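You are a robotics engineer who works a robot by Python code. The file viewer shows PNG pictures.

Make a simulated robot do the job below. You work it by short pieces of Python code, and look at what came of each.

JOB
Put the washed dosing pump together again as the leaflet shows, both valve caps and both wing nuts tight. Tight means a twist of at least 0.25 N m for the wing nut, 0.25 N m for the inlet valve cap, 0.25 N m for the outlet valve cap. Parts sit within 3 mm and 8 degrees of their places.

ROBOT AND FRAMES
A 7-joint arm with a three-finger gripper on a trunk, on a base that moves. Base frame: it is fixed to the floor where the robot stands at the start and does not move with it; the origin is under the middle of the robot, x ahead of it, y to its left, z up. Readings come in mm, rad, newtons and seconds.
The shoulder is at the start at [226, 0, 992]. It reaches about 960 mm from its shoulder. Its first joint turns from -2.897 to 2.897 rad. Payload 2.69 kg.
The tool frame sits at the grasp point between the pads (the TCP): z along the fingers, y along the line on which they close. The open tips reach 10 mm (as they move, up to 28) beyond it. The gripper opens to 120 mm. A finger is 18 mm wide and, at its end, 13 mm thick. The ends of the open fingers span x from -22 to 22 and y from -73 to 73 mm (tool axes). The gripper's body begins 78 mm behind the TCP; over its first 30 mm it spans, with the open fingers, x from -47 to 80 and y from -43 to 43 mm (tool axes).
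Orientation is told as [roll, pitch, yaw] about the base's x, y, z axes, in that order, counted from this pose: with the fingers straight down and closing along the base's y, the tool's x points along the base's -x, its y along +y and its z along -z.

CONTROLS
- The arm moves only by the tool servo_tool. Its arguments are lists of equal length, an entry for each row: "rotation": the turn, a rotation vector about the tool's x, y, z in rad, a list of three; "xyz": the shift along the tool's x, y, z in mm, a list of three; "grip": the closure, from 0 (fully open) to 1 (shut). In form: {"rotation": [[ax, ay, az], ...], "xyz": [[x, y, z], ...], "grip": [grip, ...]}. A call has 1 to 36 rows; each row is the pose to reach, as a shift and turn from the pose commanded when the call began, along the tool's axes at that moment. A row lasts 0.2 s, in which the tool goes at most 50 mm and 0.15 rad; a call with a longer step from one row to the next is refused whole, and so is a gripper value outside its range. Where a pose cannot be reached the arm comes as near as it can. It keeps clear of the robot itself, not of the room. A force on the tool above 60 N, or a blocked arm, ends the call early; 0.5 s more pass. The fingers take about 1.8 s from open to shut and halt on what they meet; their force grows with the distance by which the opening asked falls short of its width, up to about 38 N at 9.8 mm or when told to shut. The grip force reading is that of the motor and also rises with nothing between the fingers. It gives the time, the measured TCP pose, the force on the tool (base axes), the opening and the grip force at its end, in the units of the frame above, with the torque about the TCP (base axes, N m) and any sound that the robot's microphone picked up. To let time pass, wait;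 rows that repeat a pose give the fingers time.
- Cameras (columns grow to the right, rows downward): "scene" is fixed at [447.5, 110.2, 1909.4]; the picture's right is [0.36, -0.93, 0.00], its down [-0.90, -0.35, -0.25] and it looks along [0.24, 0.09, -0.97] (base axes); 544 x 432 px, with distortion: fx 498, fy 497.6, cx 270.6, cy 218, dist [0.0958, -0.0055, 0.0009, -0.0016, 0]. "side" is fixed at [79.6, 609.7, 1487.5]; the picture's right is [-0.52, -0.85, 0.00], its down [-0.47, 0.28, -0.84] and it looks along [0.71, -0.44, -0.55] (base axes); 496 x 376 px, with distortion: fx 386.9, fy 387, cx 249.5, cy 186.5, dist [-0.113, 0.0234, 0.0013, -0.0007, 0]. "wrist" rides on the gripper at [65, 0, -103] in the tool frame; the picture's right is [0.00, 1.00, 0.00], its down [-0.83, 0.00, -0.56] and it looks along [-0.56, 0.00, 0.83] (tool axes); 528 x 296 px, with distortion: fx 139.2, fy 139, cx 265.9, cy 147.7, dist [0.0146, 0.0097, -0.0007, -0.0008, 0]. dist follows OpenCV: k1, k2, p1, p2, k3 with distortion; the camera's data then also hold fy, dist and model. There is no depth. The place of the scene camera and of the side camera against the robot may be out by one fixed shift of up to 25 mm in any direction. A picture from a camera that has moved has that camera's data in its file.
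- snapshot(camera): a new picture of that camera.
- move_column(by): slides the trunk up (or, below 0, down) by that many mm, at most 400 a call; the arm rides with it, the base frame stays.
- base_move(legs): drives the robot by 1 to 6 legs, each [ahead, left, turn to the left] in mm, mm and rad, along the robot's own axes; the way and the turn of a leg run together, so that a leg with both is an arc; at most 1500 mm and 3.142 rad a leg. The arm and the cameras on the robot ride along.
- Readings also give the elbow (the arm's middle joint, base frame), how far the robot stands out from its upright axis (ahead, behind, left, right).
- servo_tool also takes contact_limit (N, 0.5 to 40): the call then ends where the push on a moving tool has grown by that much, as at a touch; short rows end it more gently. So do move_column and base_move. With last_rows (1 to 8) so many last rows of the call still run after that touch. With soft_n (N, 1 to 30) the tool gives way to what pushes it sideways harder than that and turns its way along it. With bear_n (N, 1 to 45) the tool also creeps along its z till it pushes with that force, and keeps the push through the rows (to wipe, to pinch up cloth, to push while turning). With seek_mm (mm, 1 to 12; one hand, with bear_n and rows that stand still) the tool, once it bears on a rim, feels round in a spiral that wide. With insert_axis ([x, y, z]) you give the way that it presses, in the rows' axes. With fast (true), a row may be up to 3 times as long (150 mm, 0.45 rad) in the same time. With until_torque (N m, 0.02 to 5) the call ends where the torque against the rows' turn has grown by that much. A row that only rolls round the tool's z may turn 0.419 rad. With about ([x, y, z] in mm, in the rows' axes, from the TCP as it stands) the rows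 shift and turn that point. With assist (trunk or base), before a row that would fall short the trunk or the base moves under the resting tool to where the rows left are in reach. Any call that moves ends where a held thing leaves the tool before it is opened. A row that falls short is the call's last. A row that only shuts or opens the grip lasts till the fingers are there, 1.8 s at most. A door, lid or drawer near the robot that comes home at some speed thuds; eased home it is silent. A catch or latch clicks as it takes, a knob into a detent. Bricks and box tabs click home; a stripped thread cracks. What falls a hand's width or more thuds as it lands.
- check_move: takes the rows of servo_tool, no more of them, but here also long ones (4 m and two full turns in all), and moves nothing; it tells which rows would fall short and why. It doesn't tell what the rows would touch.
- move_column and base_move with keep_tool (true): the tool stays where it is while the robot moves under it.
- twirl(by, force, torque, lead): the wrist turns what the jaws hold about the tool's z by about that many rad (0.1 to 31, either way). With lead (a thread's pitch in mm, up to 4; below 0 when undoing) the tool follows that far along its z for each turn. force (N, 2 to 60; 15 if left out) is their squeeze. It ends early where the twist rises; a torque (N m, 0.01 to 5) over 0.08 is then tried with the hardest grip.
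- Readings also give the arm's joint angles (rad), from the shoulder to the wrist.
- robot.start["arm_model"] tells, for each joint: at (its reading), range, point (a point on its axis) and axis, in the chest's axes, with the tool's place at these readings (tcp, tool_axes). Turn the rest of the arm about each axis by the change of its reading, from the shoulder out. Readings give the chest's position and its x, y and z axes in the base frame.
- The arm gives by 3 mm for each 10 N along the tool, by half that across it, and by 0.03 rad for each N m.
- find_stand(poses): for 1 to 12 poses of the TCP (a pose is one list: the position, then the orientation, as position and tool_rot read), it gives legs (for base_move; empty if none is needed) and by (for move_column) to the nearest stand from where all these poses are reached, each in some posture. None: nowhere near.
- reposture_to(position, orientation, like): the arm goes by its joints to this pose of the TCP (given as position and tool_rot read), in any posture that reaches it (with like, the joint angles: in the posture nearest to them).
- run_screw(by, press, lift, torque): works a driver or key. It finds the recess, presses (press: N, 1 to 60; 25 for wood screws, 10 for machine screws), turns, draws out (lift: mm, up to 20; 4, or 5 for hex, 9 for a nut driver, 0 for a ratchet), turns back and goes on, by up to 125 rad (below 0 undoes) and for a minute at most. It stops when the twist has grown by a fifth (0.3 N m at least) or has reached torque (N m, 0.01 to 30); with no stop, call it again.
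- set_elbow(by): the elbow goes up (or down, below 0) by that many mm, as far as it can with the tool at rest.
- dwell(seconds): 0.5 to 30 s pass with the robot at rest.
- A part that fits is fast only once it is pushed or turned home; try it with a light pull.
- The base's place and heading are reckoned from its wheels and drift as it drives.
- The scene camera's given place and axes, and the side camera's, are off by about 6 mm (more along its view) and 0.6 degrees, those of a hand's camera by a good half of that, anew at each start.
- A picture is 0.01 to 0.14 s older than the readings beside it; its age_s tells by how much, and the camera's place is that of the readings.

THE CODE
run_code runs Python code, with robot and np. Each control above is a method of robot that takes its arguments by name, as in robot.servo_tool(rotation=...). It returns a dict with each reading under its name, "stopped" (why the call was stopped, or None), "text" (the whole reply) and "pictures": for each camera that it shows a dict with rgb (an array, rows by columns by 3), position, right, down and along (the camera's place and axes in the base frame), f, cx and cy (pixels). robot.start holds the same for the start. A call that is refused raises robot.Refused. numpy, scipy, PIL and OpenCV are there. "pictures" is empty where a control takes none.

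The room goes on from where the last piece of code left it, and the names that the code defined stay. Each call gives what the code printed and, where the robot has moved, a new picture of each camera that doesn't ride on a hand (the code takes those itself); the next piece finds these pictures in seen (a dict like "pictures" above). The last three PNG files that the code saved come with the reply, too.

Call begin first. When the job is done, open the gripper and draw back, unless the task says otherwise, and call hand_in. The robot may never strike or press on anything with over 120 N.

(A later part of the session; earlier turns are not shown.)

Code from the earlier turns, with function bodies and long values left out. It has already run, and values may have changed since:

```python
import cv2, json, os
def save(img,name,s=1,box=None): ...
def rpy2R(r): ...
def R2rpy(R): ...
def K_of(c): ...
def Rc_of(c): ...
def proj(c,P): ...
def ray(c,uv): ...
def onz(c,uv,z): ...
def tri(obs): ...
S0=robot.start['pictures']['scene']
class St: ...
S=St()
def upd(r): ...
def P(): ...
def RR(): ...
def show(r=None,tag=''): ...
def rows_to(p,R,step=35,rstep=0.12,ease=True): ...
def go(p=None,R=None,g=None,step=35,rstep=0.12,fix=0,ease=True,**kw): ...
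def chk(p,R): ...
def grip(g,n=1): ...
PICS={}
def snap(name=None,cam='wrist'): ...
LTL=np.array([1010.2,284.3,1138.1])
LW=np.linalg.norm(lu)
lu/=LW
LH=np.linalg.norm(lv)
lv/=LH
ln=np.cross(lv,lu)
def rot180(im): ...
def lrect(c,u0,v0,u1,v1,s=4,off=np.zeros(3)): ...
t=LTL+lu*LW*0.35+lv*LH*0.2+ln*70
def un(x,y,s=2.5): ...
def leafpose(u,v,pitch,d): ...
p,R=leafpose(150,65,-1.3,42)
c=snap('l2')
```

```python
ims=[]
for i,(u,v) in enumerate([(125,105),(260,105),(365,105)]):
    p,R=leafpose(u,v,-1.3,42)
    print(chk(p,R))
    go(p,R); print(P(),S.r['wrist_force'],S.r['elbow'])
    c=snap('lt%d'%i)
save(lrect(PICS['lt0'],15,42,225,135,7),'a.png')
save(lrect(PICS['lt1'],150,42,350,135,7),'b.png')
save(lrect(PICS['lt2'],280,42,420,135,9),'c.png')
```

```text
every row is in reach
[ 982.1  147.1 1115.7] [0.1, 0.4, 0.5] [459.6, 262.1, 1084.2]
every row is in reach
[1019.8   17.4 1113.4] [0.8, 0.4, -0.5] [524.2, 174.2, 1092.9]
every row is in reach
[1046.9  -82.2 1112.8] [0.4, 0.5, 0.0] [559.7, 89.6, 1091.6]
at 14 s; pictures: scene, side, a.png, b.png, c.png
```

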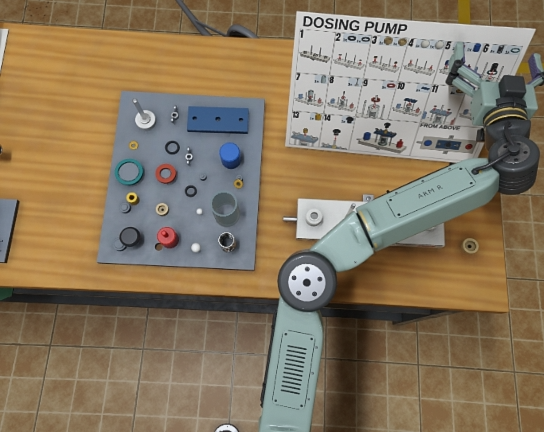

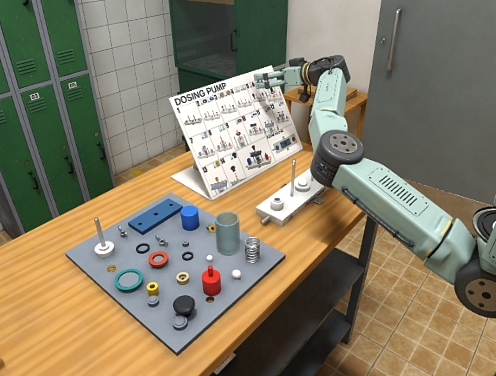

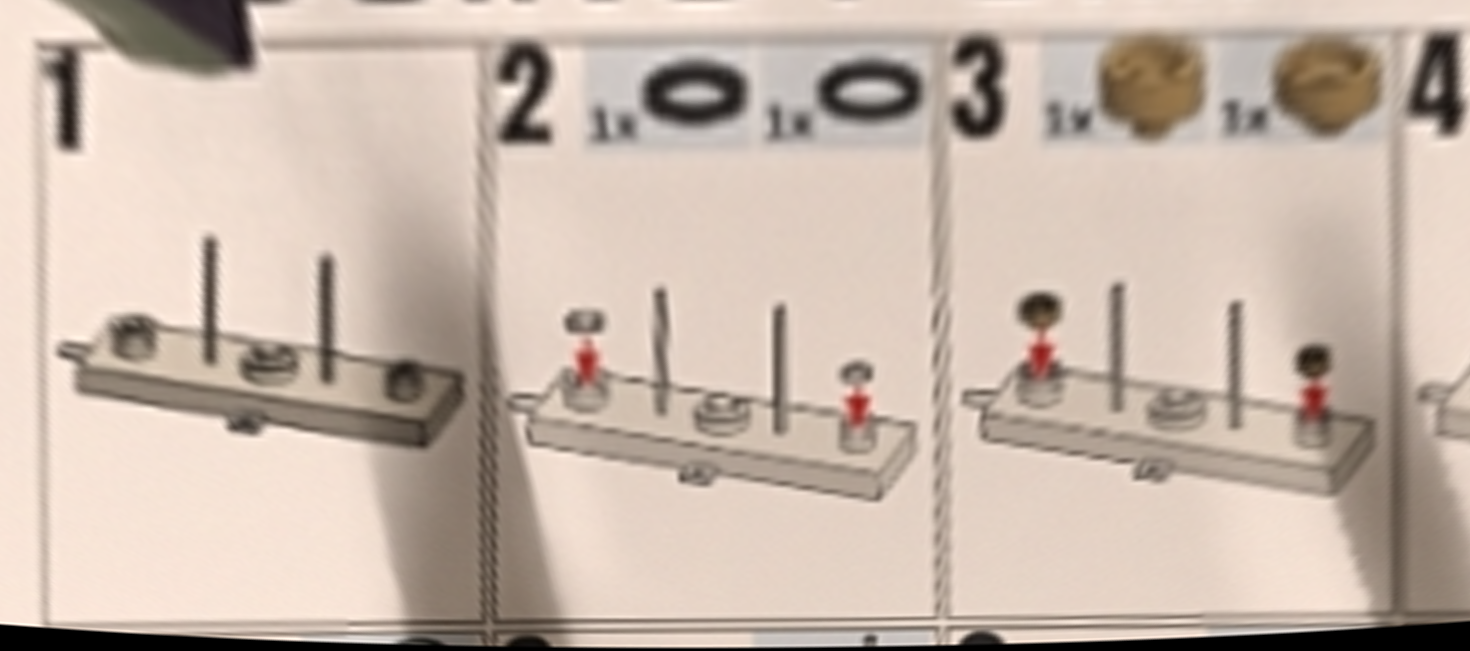

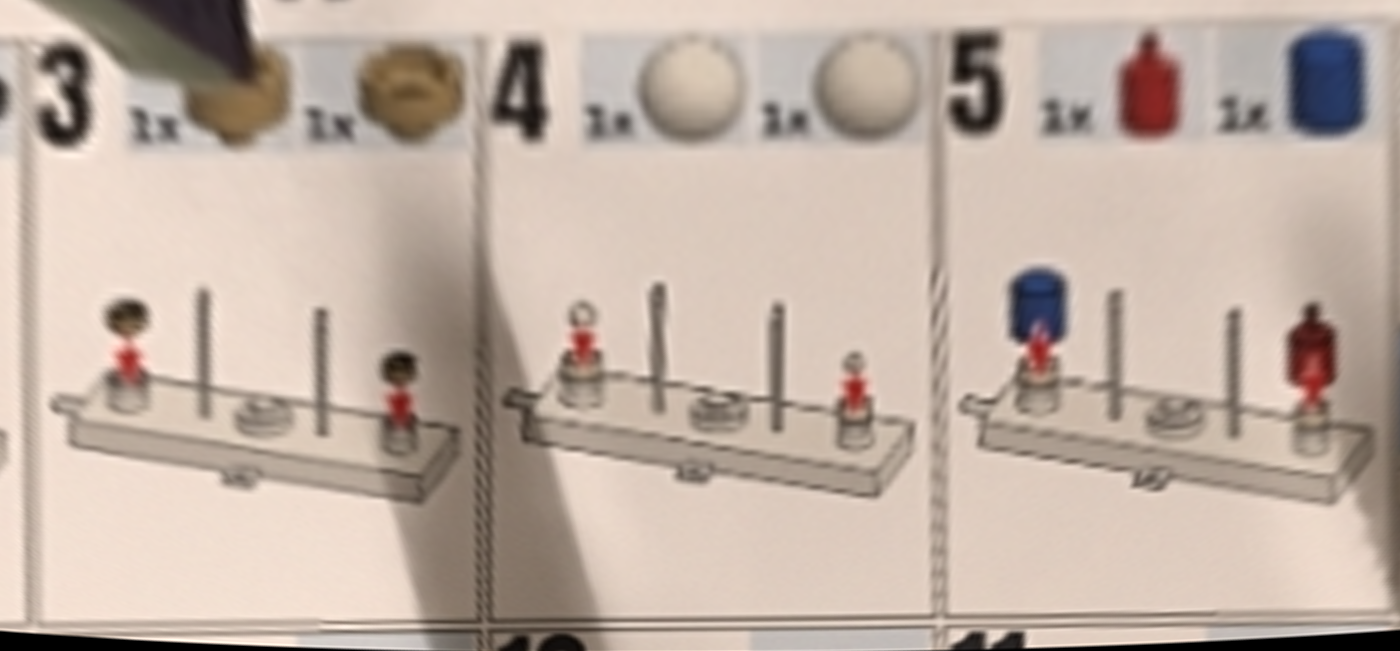

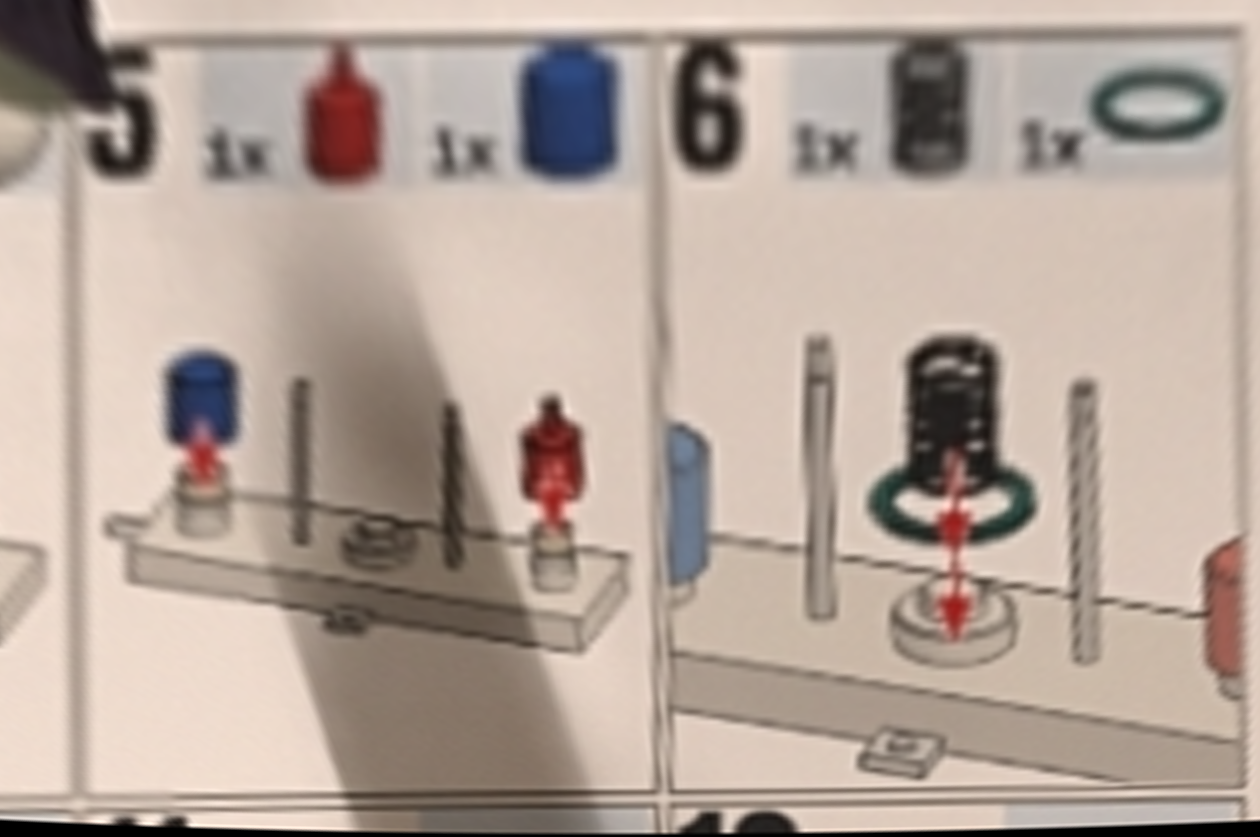

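```python
for i,(u,v) in enumerate([(345,188),(215,188),(95,188)]):
    p,R=leafpose(u,v,-1.05,42)
    print(p,chk(p,R))
    go(p,R); print(P(),S.r['wrist_force'],S.r['elbow'])
    c=snap('lm%d'%i)
save(lrect(PICS['lm2'],15,130,160,222,9),'a.png')
save(lrect(PICS['lm1'],145,130,290,222,9),'b.png')
save(lrect(PICS['lm0'],280,130,420,222,9),'c.png')
```

```text
[1005.61  -73.99 1048.83] every row is in reach
[1004.7  -74.1 1048.3] [-0.2, 0.7, 0.0] [555.0, 119.0, 1085.3]
[ 970.95   51.3  1049.55] every row is in reach
[ 972.5   50.9 1050. ] [0.6, 0.7, -0.2] [504.6, 217.6, 1075.8]
[ 938.95  166.95 1050.22] every row is in reach
[ 938.7  166.9 1049.9] [-0.1, 0.4, -0.2] [441.5, 282.6, 1061.8]
at 19 s; pictures: scene, side, a.png, b.png, c.png
```

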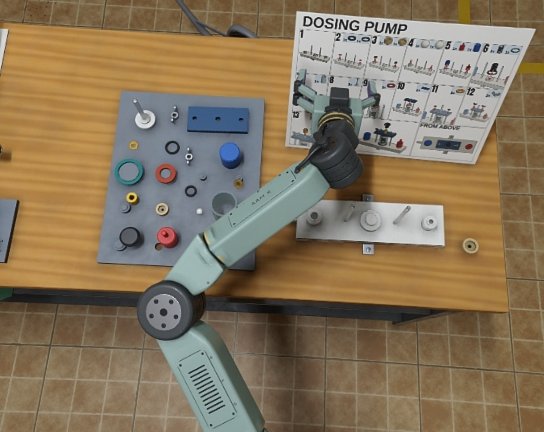

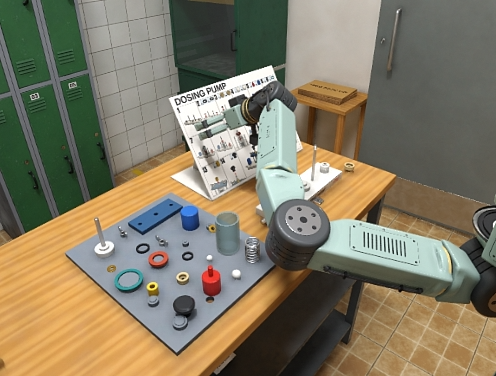

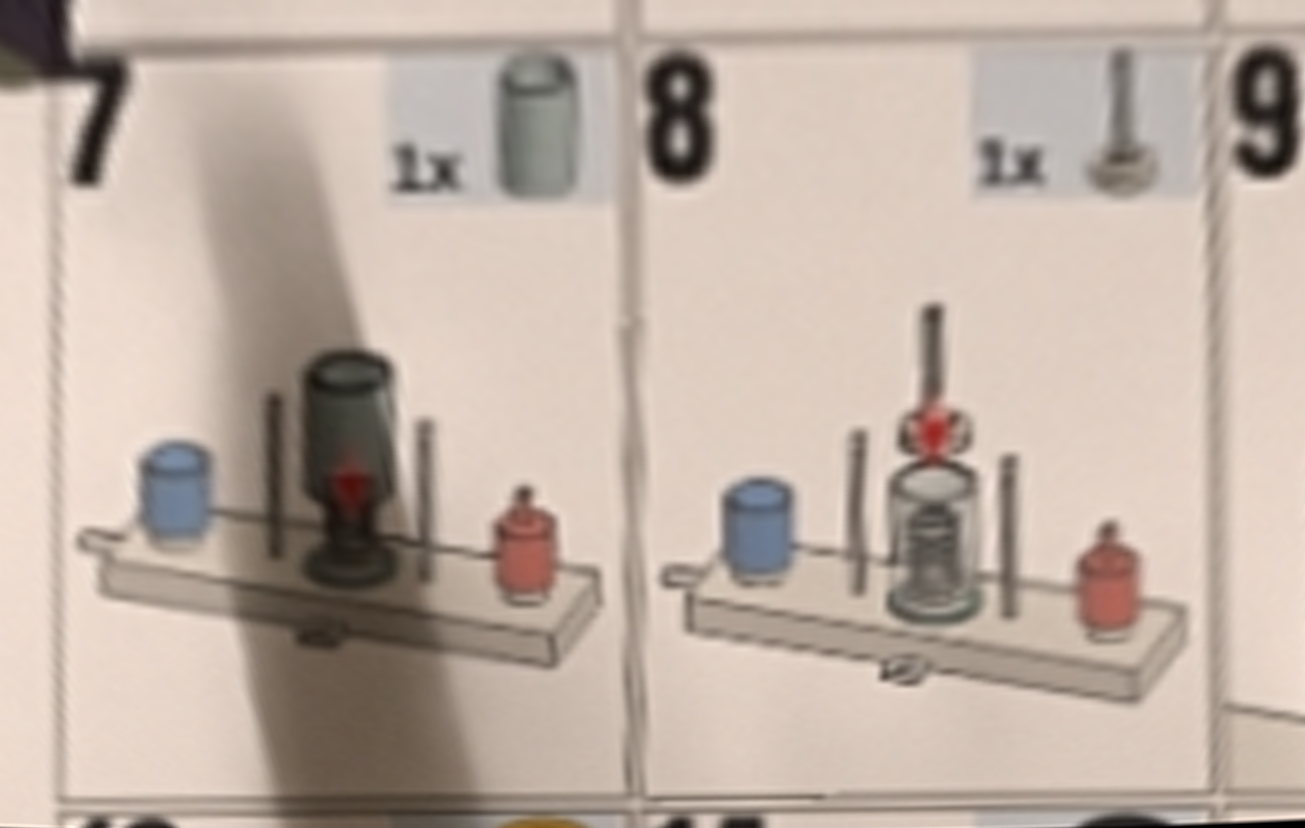

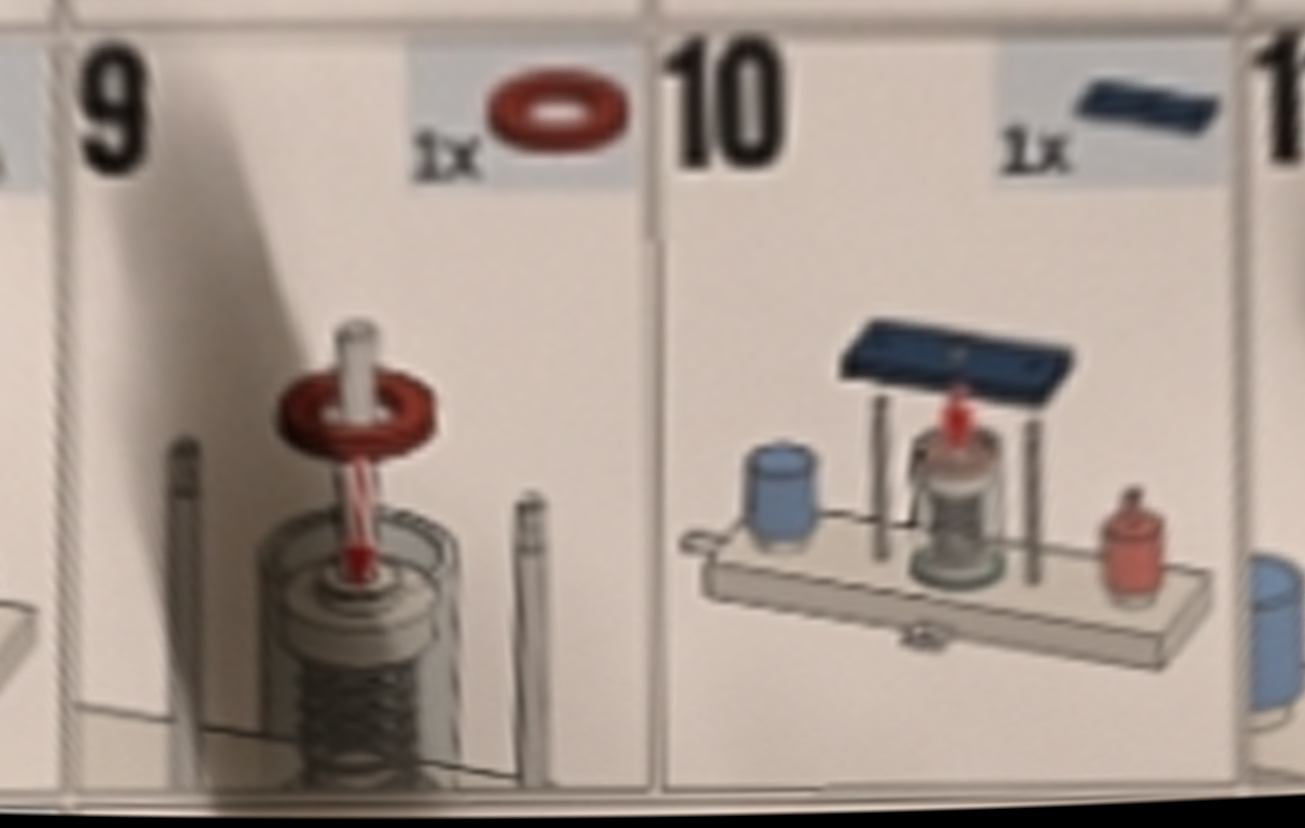

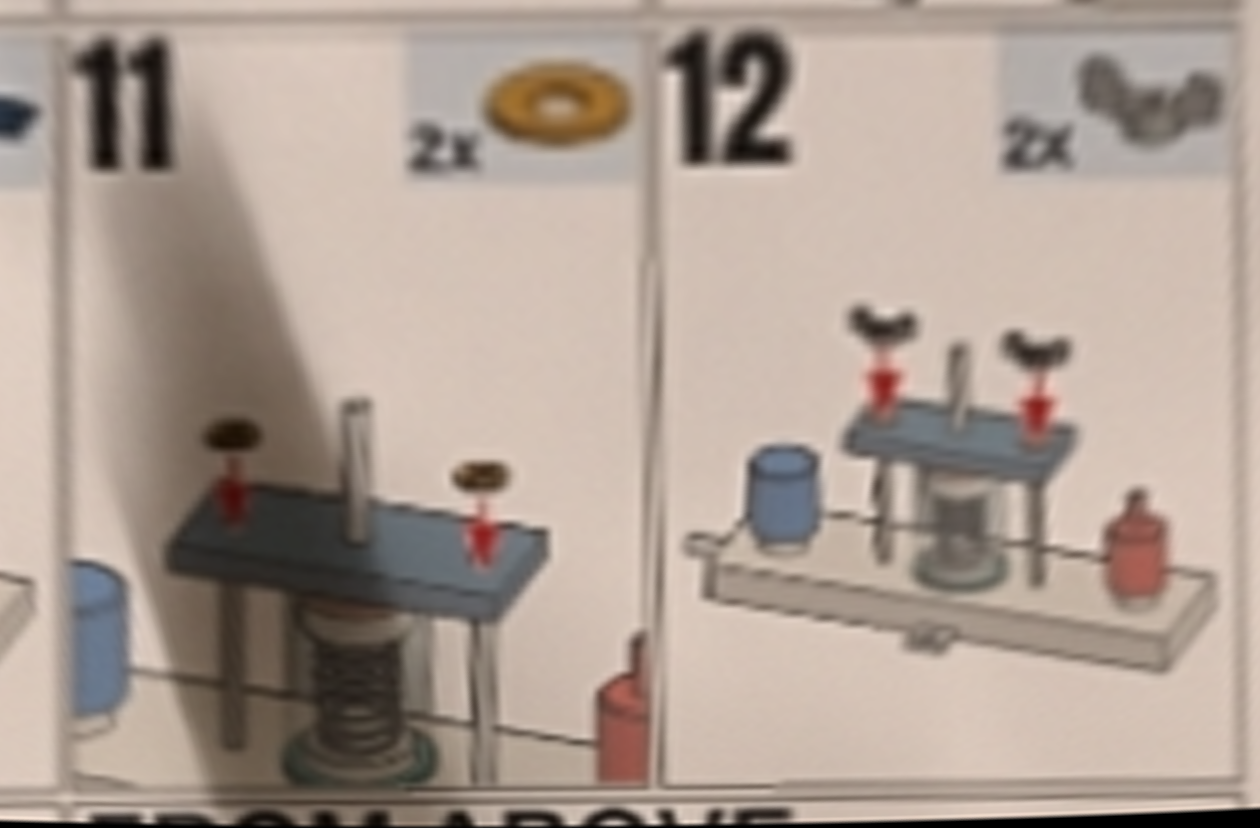

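```python
show(upd(robot.set_elbow(by=120))); print(S.r['elbow'],S.r['joint angles'])
for i,(u,v) in enumerate([(85,268),(215,268),(345,268)]):
    p,R=leafpose(u,v,-0.8,42)
    print(p,chk(p,R))
    go(p,R); print(P(),S.r['wrist_force'],S.r['elbow'])
    c=snap('lb%d'%i)
save(lrect(PICS['lb0'],15,212,160,305,9),'a.png')
save(lrect(PICS['lb1'],145,212,290,305,9),'b.png')
save(lrect(PICS['lb2'],280,212,420,305,9),'c.png')
```

```text
t 20.4 p [938.6, 166.9, 1049.9] rot [-0.007, -1.045, 0.277] F [-0.6, -0.7, 0.3] T [0.01, 0.03, 0.01] w 119.9 gf 0.0 stop None
[409.6, 253.6, 1172.4] [-1.058, 2.108, 1.644, 1.578, 1.944, 0.845, 1.99]
[903.12 167.82 991.83] every row is in reach
[902.7 168.3 990.7] [-0.5, -0.8, 0.1] [418.1, 281.3, 1108.9]
[937.79  42.53 991.11] every row is in reach
[938.   40.1 990.5] [-0.6, -0.3, 0.6] [485.7, 214.2, 1121.5]
[972.45 -82.76 990.38] every row is in reach
[972.  -80.4 989.9] [-0.1, -0.5, -0.2] [547.4, 119.6, 1113.3]
at 26 s; pictures: scene, side, a.png, b.png, c.png
```

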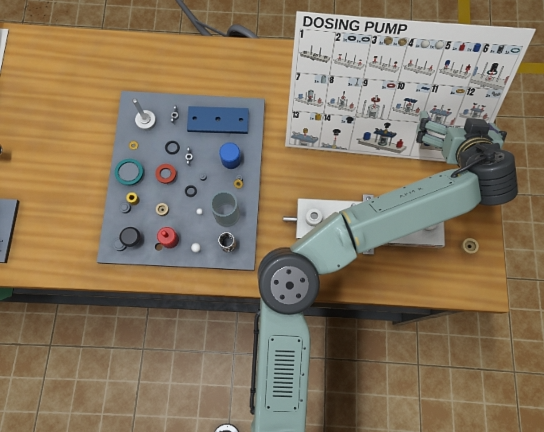

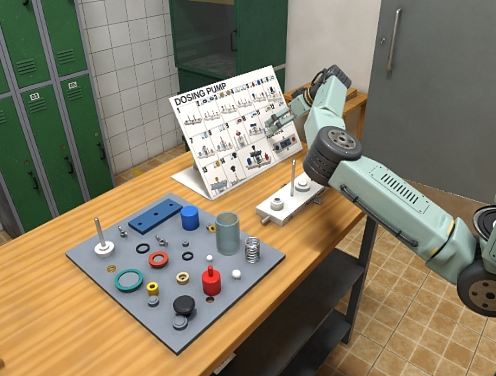

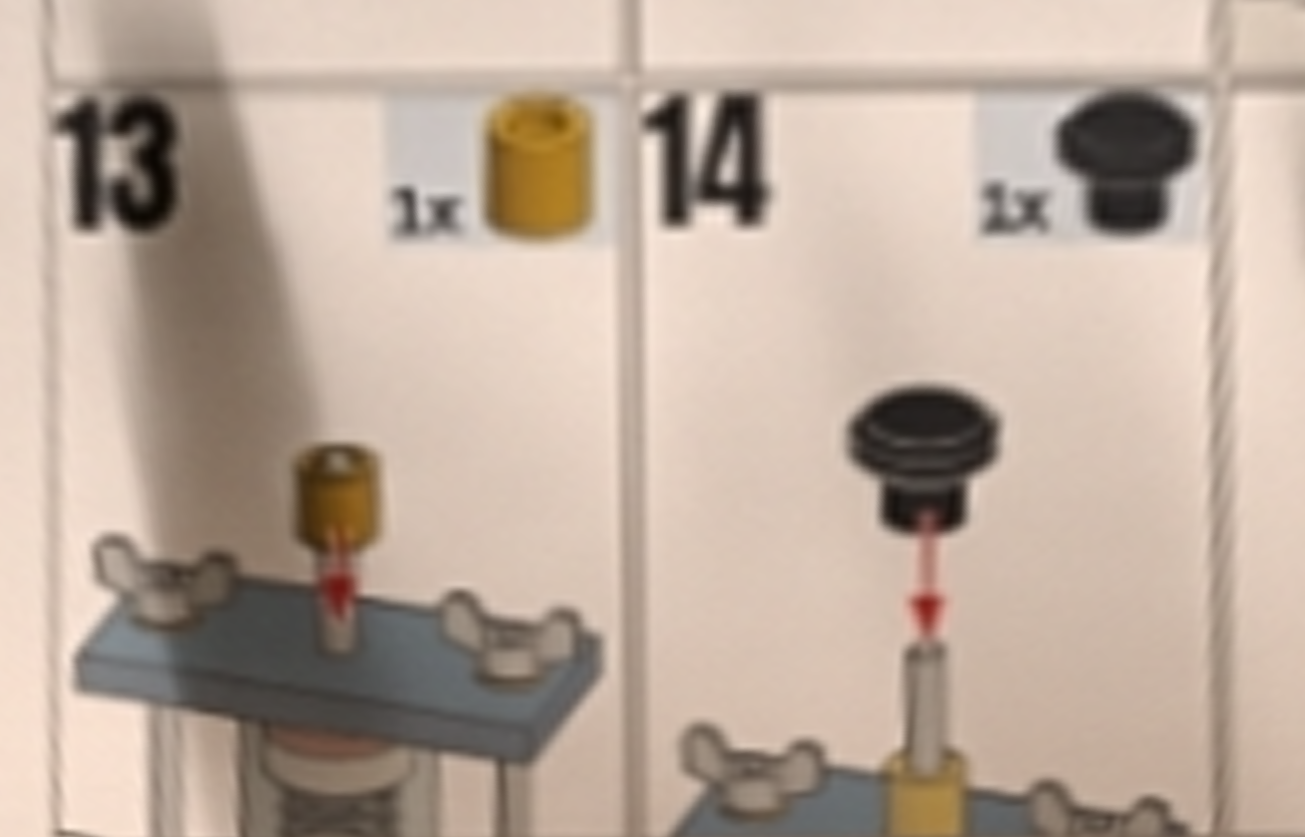

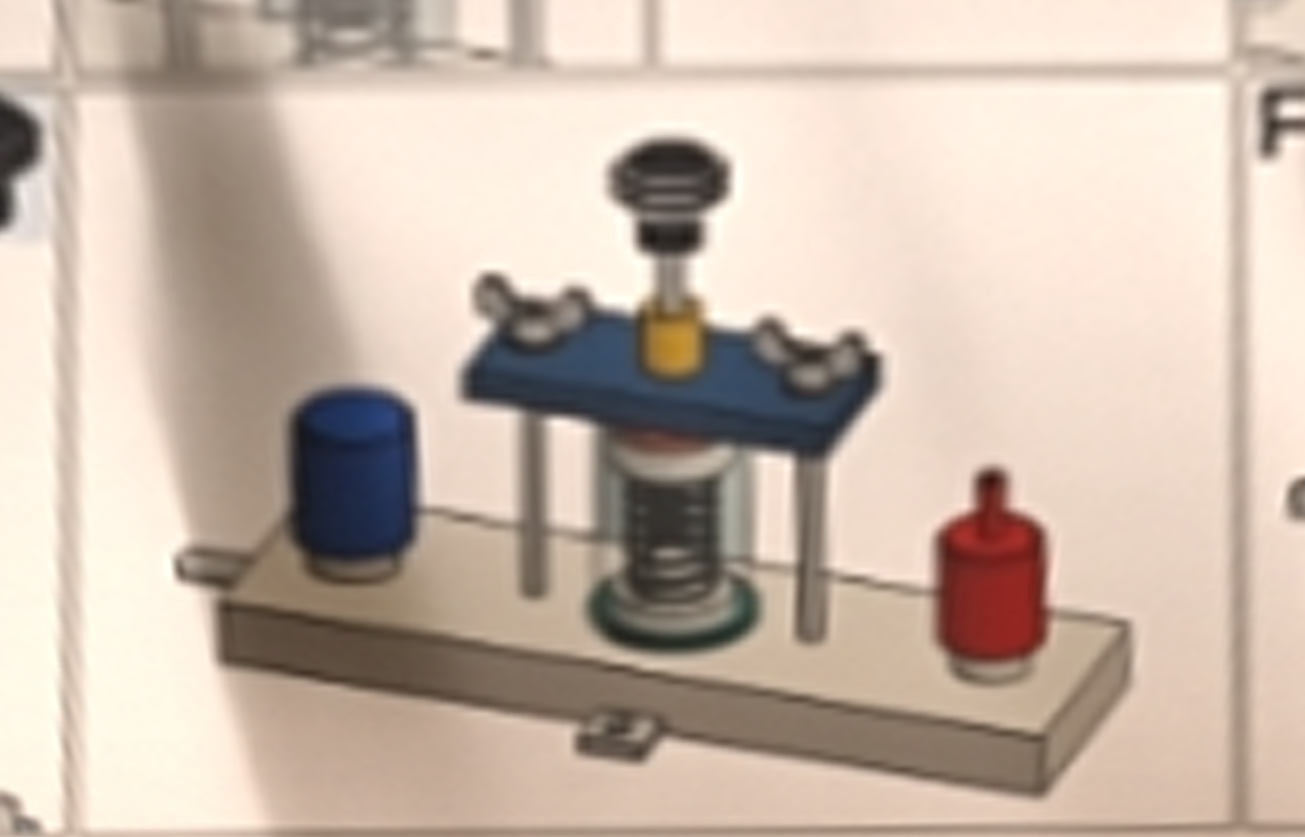

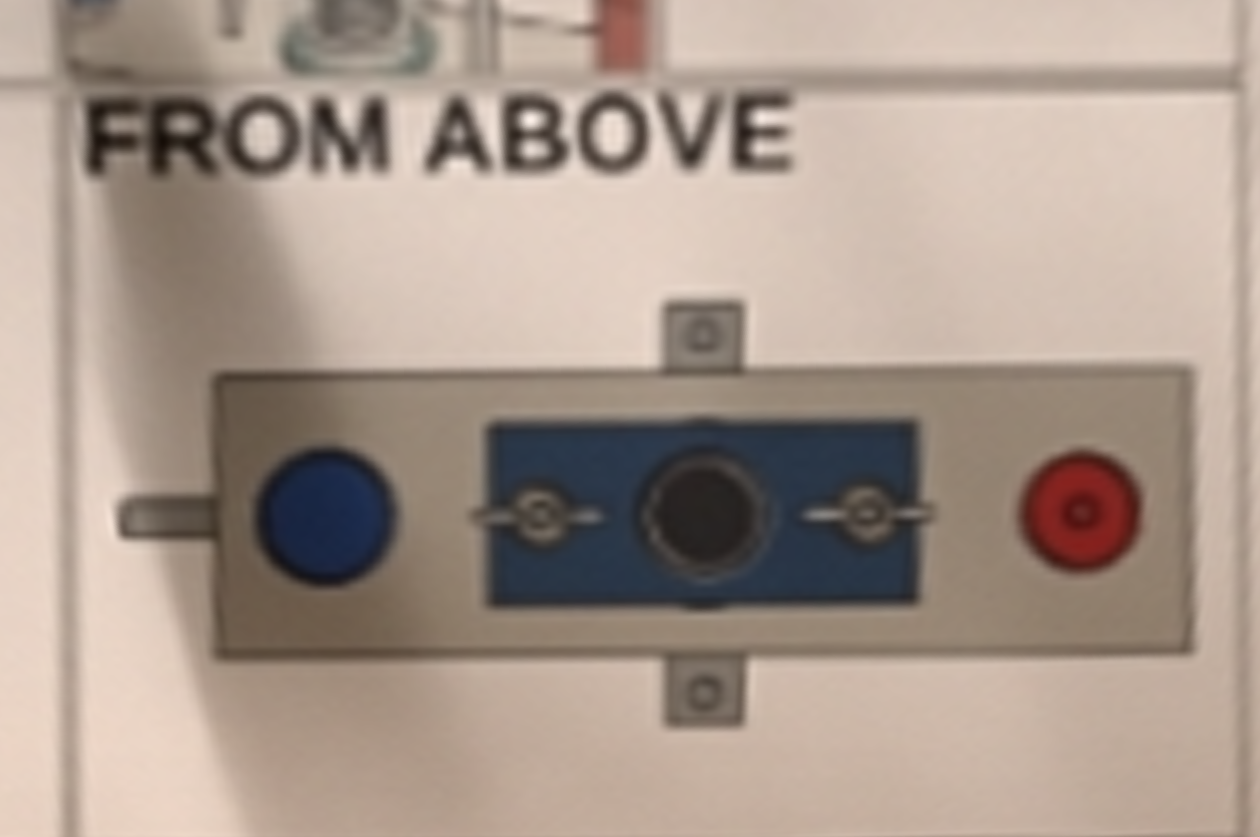

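```python
go(P()+ln*90)
go([730,10,1070],[0,0,0.28],fix=1); show(); print(S.r['elbow'],S.r['joint angles'])
c=snap('p0'); save(rot180(c['rgb']),'a.png',2.5)
```

```text
t 30.4 p [730.5, 10.7, 1069.1] rot [-0.007, 0.003, 0.281] F [0.1, 0.4, -0.1] T [-0.01, -0.03, -0.01] w 119.9 gf 0.1 stop None
   | joints allow a turn about the tool's z of: [0.873, -5.061]
[478.3, 211.7, 1139.4] [-0.792, 1.948, 1.15, 1.408, 1.223, 2.018, 2.08]
at 30 s; pictures: scene, side, a.png
```

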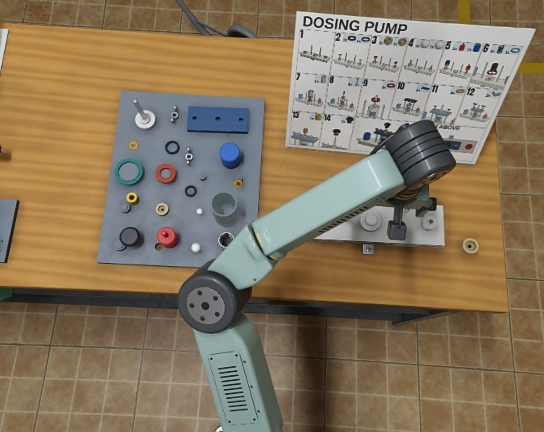

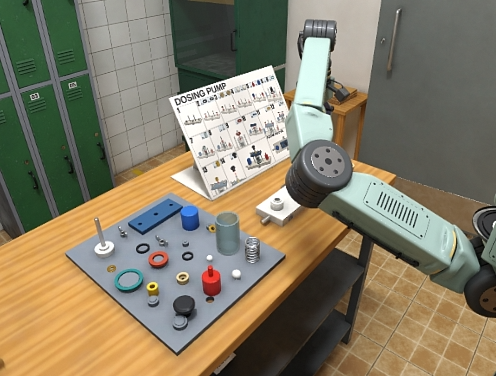

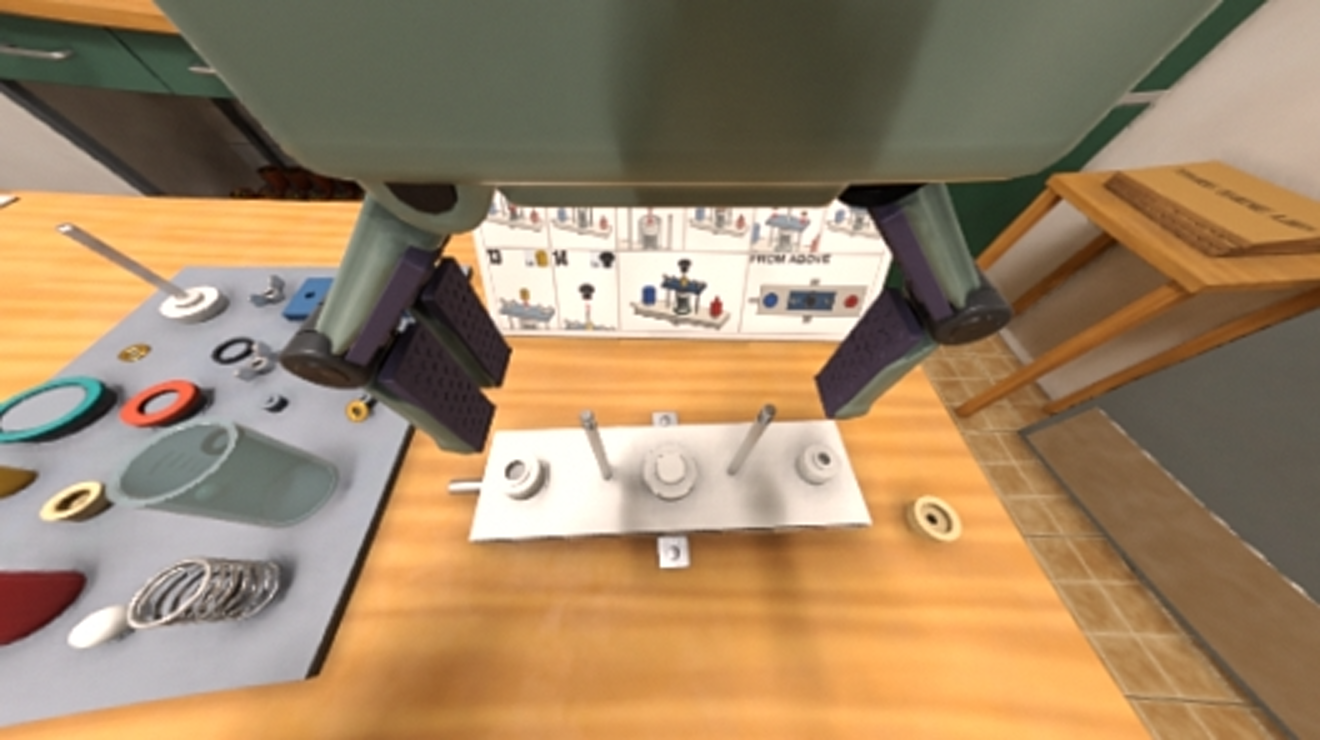

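```python
def nn(x,y,s=2.5): return ((x+0.5)/s-0.5,(y+0.5)/s-0.5)
for n,a,b in [('NR',(655,343),(871,523)),('NL',(952,257),(470,540)),('FR',(677,403),(834,420)),('rodR',(776,417),(768,410)),('seat',(612,360),(936,518)),('tab',(786,290),(674,552))]:
    print(n,*tri([(PICS['w1'],nn(*a)),(PICS['p0'],un(*b))]))
```

```text
NR [ 763.9  -155.87  876.82] [array([-0.3,  0.7]), array([ 0.7, -0.9])]
NL [666.3  136.7  875.13] [array([-0.3,  0.1]), array([ 0.3, -0.1])]
FR [ 846.83 -128.19  880.22] [array([-0. ,  0.1]), array([ 0.1, -0.1])]
rodR [773.41 -45.72 991.3 ] [array([-0.2,  0.5]), array([ 0.5, -0.7])]
seat [ 785.33 -206.    875.54] [array([ 0., -0.]), array([-0.,  0.])]
tab [702.53 -15.21 867.51] [array([-0.2,  0.3]), array([ 0.3, -0.3])]
at 30 s; pictures: none, as the robot has not moved
```

```python
for n,uv in [('NL',(296,237.6)),('NR',(444.2,245.4)),('FR',(442.6,205)),('FL',(297.6,198.4))]:
    print(n,onz(S0,uv,877+17))
parts_px={'piston':(145,119),'wn1':(174,115),'plate':(218,119),'washA':(133,145),'oringL':(172,147),'wn2':(189,156),'blue':(230,160),'teal':(129,171),'redring':(166,173),'washB':(238,184),'oringS':(191,191),'yellow':(132,199),'seatS':(162,209),'ballS':(199,211),'glass':(226,215),'knob':(131,238),'red':(168,239),'ballL':(195,247),'spring':(229,246),'seatL':(470,246),'edge1':(200,289),'edge2':(500,311)}
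for n,uv in parts_px.items(): print(n,onz(S0,uv,882 if 'edge' not in n else 874))
```

```text
NL [676.06 142.86 894.  ]
NR [ 772.29 -146.22  894.  ]
FR [ 854.52 -118.74  894.  ]
FL [757.32 169.85 894.  ]
piston [809.58 552.39 882.  ]
wn1 [842.35 496.96 882.  ]
plate [869.77 402.14 882.  ]
washA [743.4  550.62 882.  ]
oringL [770.56 469.97 882.  ]
wn2 [764.89 426.95 882.  ]
blue [789.27 339.88 882.  ]
teal [685.34 532.87 882.  ]
redring [710.4  457.28 882.  ]
washB [744.33 302.51 882.  ]
oringS [692.55 390.62 882.  ]
yellow [630.2  499.81 882.  ]
seatS [633.11 431.57 882.  ]
ballS [657.68 356.79 882.  ]
glass [670.49 299.82 882.  ]
knob [552.19 464.96 882.  ]
red [578.02 392.65 882.  ]
ballL [582.78 333.25 882.  ]
spring [610.56 267.89 882.  ]
seatL [ 794.23 -198.3   882.  ]
edge1 [506.79 289.8  874.  ]
edge2 [ 689.52 -290.22  874.  ]
at 30 s; pictures: none, as the robot has not moved
```

```python
go([680,10,1110],[0,0,0.28])
show(upd(robot.base_move(legs=[[80,103,0],[0,0,0.29]]))); print(S.r['text'])
for n,p in [('piston',[800,544,900]),('plate',[861,394,890]),('wn1',[833,489,890]),('seatL',[785,-206,885]),('knob',[543,457,900]),('spring',[601,260,900]),('pumptop',[756,4,1120])]:
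    print(n,chk(p,[0,0,0.3]))
```

```text
t 34.2 p [730.5, 297.2, 1110.6] rot [0.003, 0.002, 0.565] F [-0.4, -0.5, -0.5] T [0.0, -0.04, 0.03] w 119.9 gf 0.1 stop None
time: 34.2
position: [730.5, 297.2, 1110.6]
tool_rot: [0.003, 0.002, 0.565]
wrist_force: [-0.4, -0.5, -0.5]
wrist_torque: [0.0, -0.04, 0.03]
gripper_width: 119.9
gripper_force: 0.1
joint angles: [-0.897, 2.061, 1.108, 1.496, 1.061, 2.016, 2.026]
elbow: [443.1, 436.6, 1177.3]
trunk travel left (down, up): [-570.0, 43.0]
robot x, y, heading: [82.7, 102.3, 0.284]
stands out: [733.0, 306.0, 306.0, 306.0]
chest position: [201.1, 134.4, 992.5]
chest axes: [[0.9601, 0.2797, -0.0001], [-0.2797, 0.9601, -0.0001], [0.0, 0.0001, 1.0]]
piston every row is in reach
plate every row is in reach
wn1 every row is in reach
seatL every row is in reach
knob every row is in reach
spring every row is in reach
pumptop every row is in reach
at 34 s; pictures: scene, side
```

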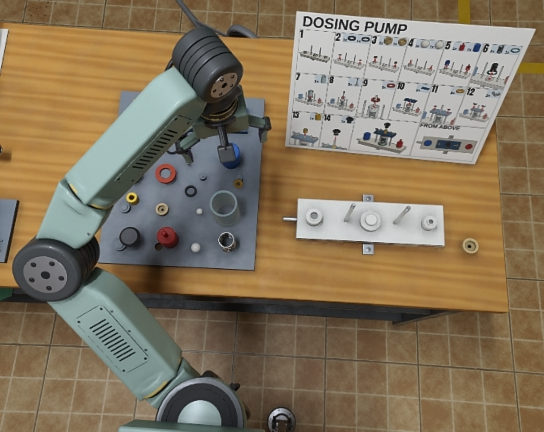

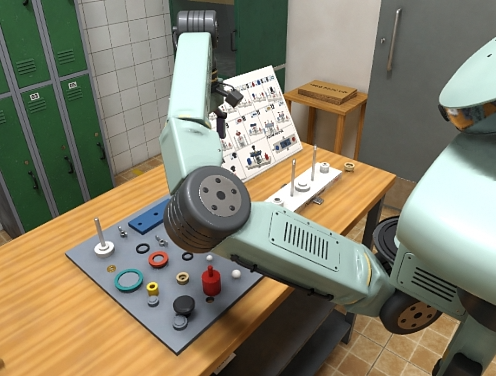

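```python
S.yaw=0.565
def cur_yaw():
    y=S.r['tool_rot'][2]
    S.yaw=y+2*np.pi*np.round((S.yaw-y)/(2*np.pi)); return S.yaw
def gy(p=None,yaw=None,roll=0,pitch=0,fix=0,**kw):
    y0=cur_yaw(); p0=P()
    if p is None: p=p0
    p=np.array(p,float)
    if yaw is None: yaw=y0
    n=int(np.ceil(abs(yaw-y0)/2.4))
    for i in range(1,n):
        yy=y0+(yaw-y0)*i/n
        r=go(p0+(p-p0)*i/n,[0,0,yy],**kw); S.yaw=yy
        if r['stopped']: return r
    r=go(p,[roll,pitch,yaw],fix=fix,**kw); S.yaw=yaw
    return r
PC=np.array([756,4.,0]); TY=0.322
ea=np.array([np.cos(TY),np.sin(TY),0]); eb=np.array([-np.sin(TY),np.cos(TY),0]); ez=np.array([0,0,1.])
gy(PC+1080*ez,0.32)
CAL=[]
views=[(0,0,1030,0.32,0,0),(0,90,1030,0.32,0,0),(0,-90,1030,0.32,0,0),(0,-30,1030,-0.5,0,0),(-30,0,1040,0.32,0,-0.45),(20,0,1040,0.32,0,0.3),(0,20,1055,0.32,0.35,0),(0,-20,1055,0.32,-0.35,0),(0,30,1030,1.1,0,0),(0,0,1030,1.89,0,0),(0,-70,1030,1.89,0,0),(0,0,1030,2.7,0,0),(0,0,1030,3.46,0,0),(-10,70,1030,3.46,0,0)]
for i,(a,b,z,yw,ro,pi) in enumerate(views):
    p=PC+a*ea+b*eb+z*ez
    if i>0 and abs(yw-cur_yaw())<2.4:
        t=chk(p,[ro,pi,yw])
        if 'every row' not in t: print(i,t); continue
    r=gy(p,yw,ro,pi)
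    if r['stopped']: break
    upd(robot.dwell(seconds=0.5))
    c=snap('cal%d'%i); CAL.append(c); print(i,P(),S.r['tool_rot'],S.r['elbow'],S.r['joint angles'][-1])
def sheet(ims,cols,name,s=1):
    h,w=ims[0].shape[:2]; rows=int(np.ceil(len(ims)/cols)); o=np.zeros((rows*h,cols*w,3),np.uint8)
    for i,im in enumerate(ims): o[i//cols*h:(i//cols+1)*h,i%cols*w:(i%cols+1)*w]=im
    save(o,name,s)
sheet([rot180(c['rgb']) for c in CAL],3,'a.png')
```

```text
0 [ 756.9    3.7 1028.7] [-0.002, -0.002, 0.32] [585.2, 301.4, 1163.1] 1.684
WARN pos err [-1.62 -0.17  3.2 ]
 t 40.7 p [725.9, 89.2, 1033.2] rot [0.002, 0.002, 0.32] F [0.4, -0.4, -0.6] T [-0.02, -0.01, -0.02] w 119.9 gf 0.0 stop None
   | joints allow a turn about the tool's z of: [1.222, -4.712]
1 [ 726.    88.8 1033.1] [0.006, 0.005, 0.319] [539.8, 375.6, 1153.2] 1.74
2 [ 784.1  -82.3 1027.9] [-0.002, -0.002, 0.32] [611.3, 219.9, 1161.8] 1.681
3 [ 766.5  -23.8 1030.9] [0.001, 0.003, -0.499] [606.7, 272.9, 1138.5] 2.456
4 [ 726.2   -6.  1039. ] [-0.004, -0.449, 0.325] [568.6, 314.2, 1175.5] 1.421
5 [ 775.5   10.2 1042.4] [-0.002, 0.295, 0.32] [612.9, 276.3, 1129.4] 1.777
6 would fall short: row 1 (row 1: joint 2, 6 at its end (1 is at the shoulder); short by 9.0 mm and 0.122 rad; another posture of the arm reaches the last pose; with assist the robot looks for a place from which the rows are in reach)
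7 [ 762.2  -14.7 1054.7] [-0.346, 0.005, 0.315] [574.6, 348.3, 1124.1] 1.662
8 [ 746.3   31.8 1028.2] [-0.005, 0.005, 1.099] [564.2, 330.6, 1166.8] 0.929
9 [ 756.1    4.6 1031.2] [0.001, 0.001, 1.894] [576.0, 305.4, 1174.5] 0.134
10 [ 778.7  -60.9 1028. ] [-0.004, -0.004, 1.891] [601.1, 241.0, 1172.6] 0.122
11 [ 756.5    4.1 1031. ] [-0.003, -0.004, 2.699] [576.1, 305.3, 1173.9] -0.677
12 [ 754.6    2.5 1030.9] [0.0, 0.0, -2.825] [576.0, 306.2, 1172.7] -1.44
13 [ 724.7   66.7 1028.6] [0.0, 0.0, -2.827] [545.4, 365.1, 1166.4] -1.426
at 73 s; pictures: scene, side, a.png
```

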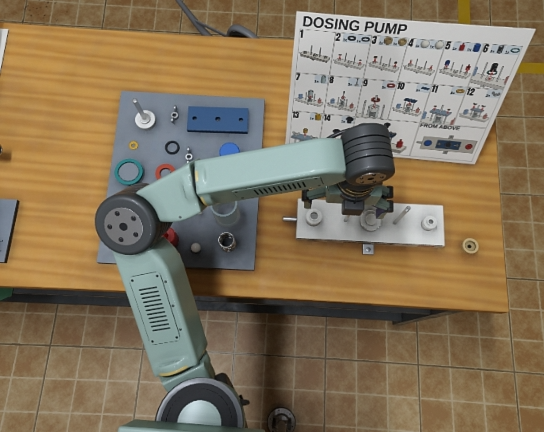

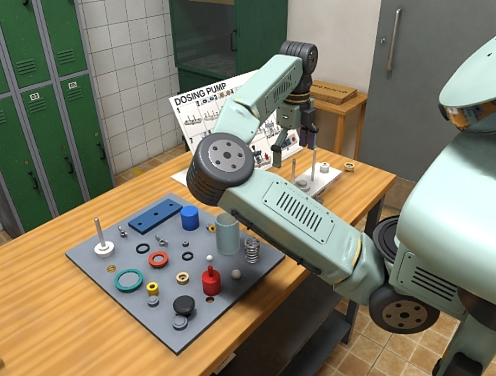

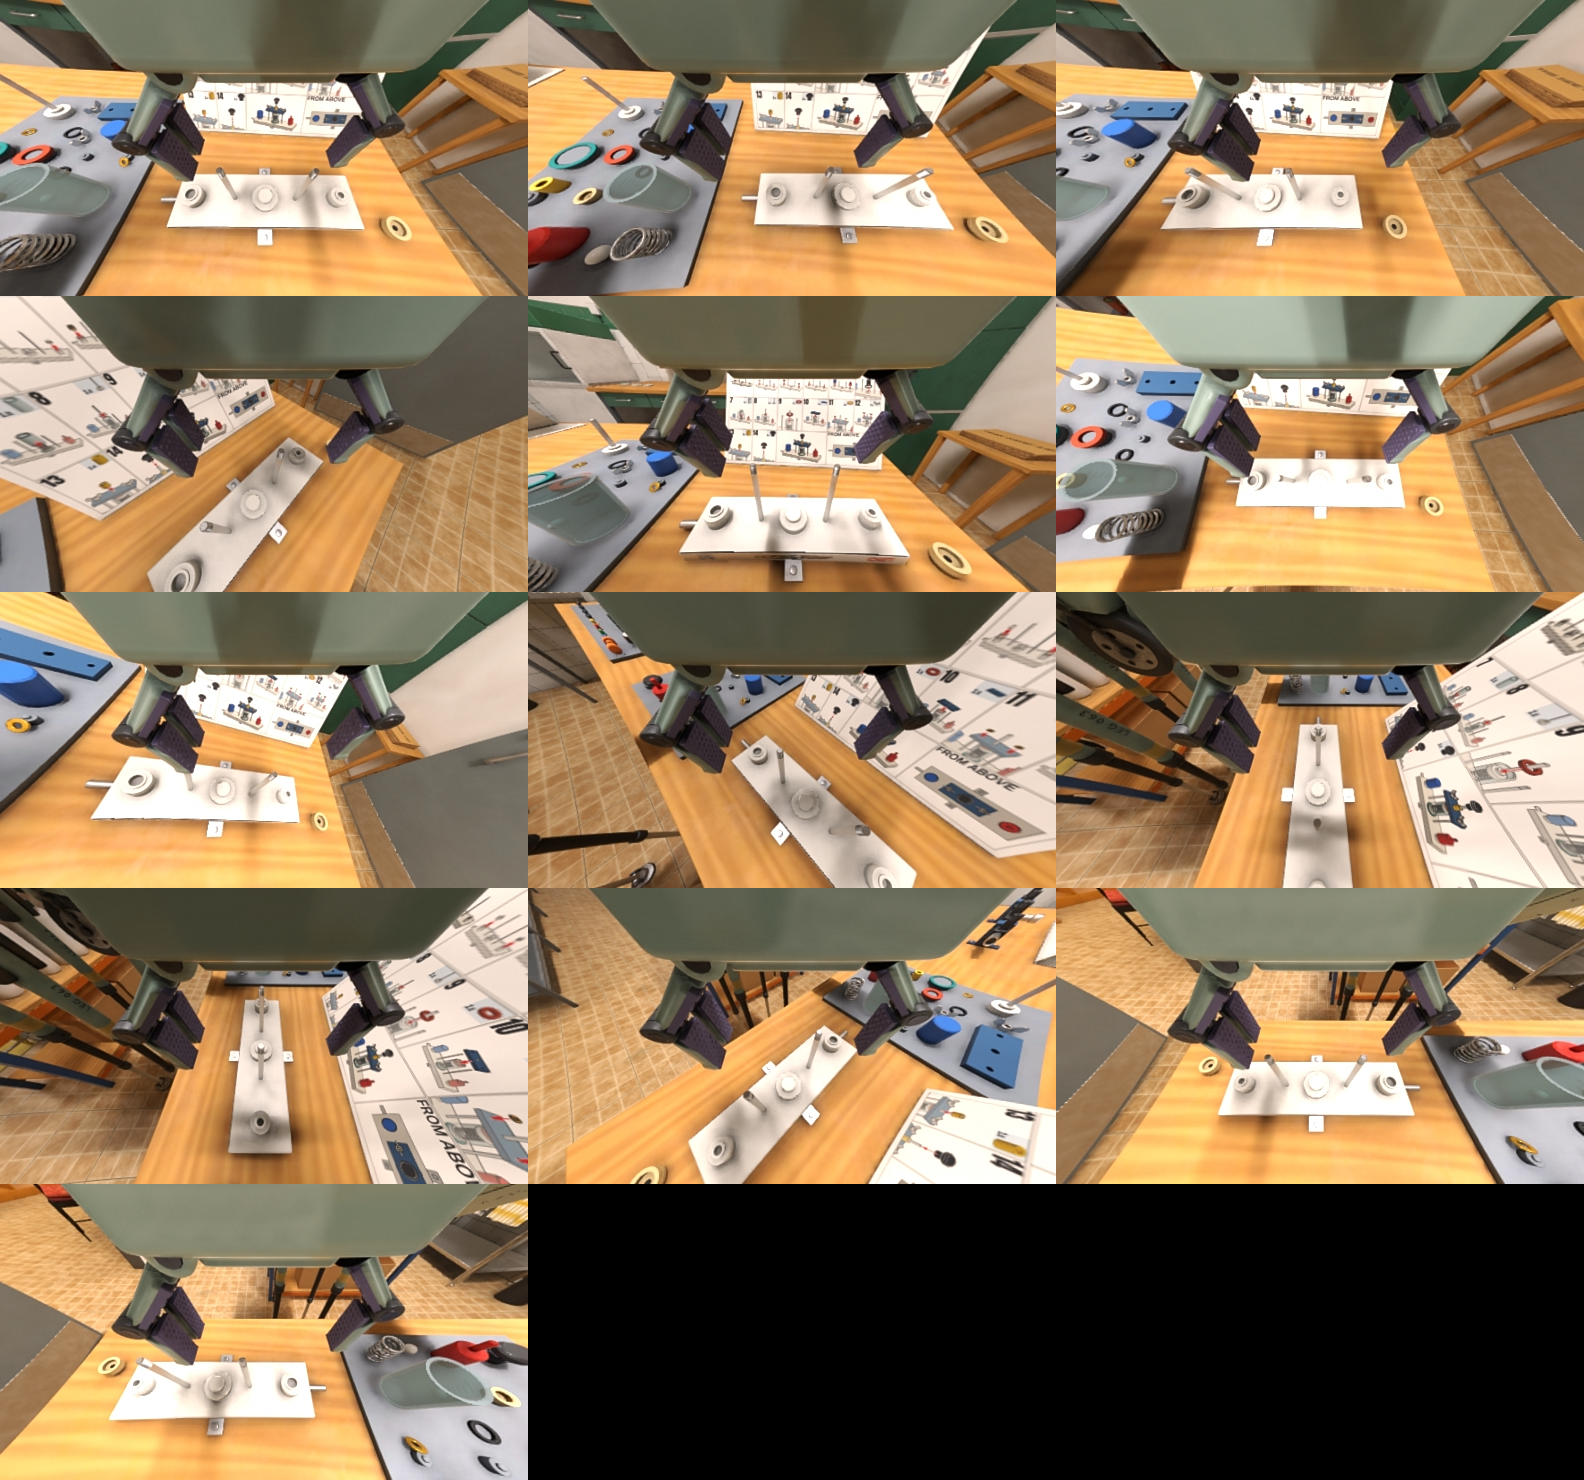

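```python
for c in CAL[:8]:
    print(c['R'].T@(c['position']-c['tcp']), np.round((Rc_of(c)@c['R']).ravel(),4))
r=robot.dwell(seconds=0.5);print(r['position'],r['tool_rot'],r['joint angles'])
r=robot.dwell(seconds=0.5);print(r['position'],r['tool_rot'],r['joint angles'])
r=robot.snapshot(camera='wrist'); print(r.keys()); print(r['text'])
print(os.listdir('.')[:20])
# gripper mask from variance
st=np.array([cv2.cvtColor(c['rgb'],cv2.COLOR_RGB2GRAY) for c in CAL]).astype(float)
save(CAL[0]['rgb'],'a.png',3)
```

```text
[  65.44   -0.58 -104.33] [ 0.    1.   -0.   -0.83  0.   -0.56 -0.56  0.    0.83]
[  65.14   -0.26 -101.58] [ 0.    1.    0.   -0.83  0.   -0.55 -0.55  0.    0.83]
[  63.92   -0.13 -103.43] [ 0.    1.   -0.   -0.83  0.   -0.56 -0.56  0.    0.83]
[  66.35   -1.61 -103.7 ] [ 0.01  1.   -0.   -0.83  0.01 -0.56 -0.56  0.    0.83]
[  64.76   -0.27 -103.24] [ 0.01  1.    0.   -0.83  0.01 -0.56 -0.56  0.    0.83]
[  64.04   -1.52 -101.98] [ 0.    1.    0.   -0.83  0.   -0.56 -0.56  0.    0.83]
[  63.61   -1.17 -102.03] [ 0.01  1.    0.   -0.83  0.01 -0.56 -0.56  0.    0.83]
[  64.88   -0.24 -103.18] [ 0.01  1.   -0.   -0.83  0.01 -0.56 -0.56  0.    0.83]
[724.7, 66.7, 1028.7] [0.0, 0.0, -2.827] [-0.504, 2.032, 1.215, 1.752, 1.038, 1.798, -1.426]
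[724.7, 66.7, 1028.7] [0.0, 0.0, -2.827] [-0.504, 2.032, 1.215, 1.752, 1.038, 1.798, -1.426]
dict_keys(['stopped', 'text', 'taken', 'pictures'])
taken
['now.json', '.link', '.new', 'a.png', '.mark', 'c.png', '.shown', 'printed.txt', 'pics', 'b.png']
at 74 s; pictures: scene, side, a.png
```

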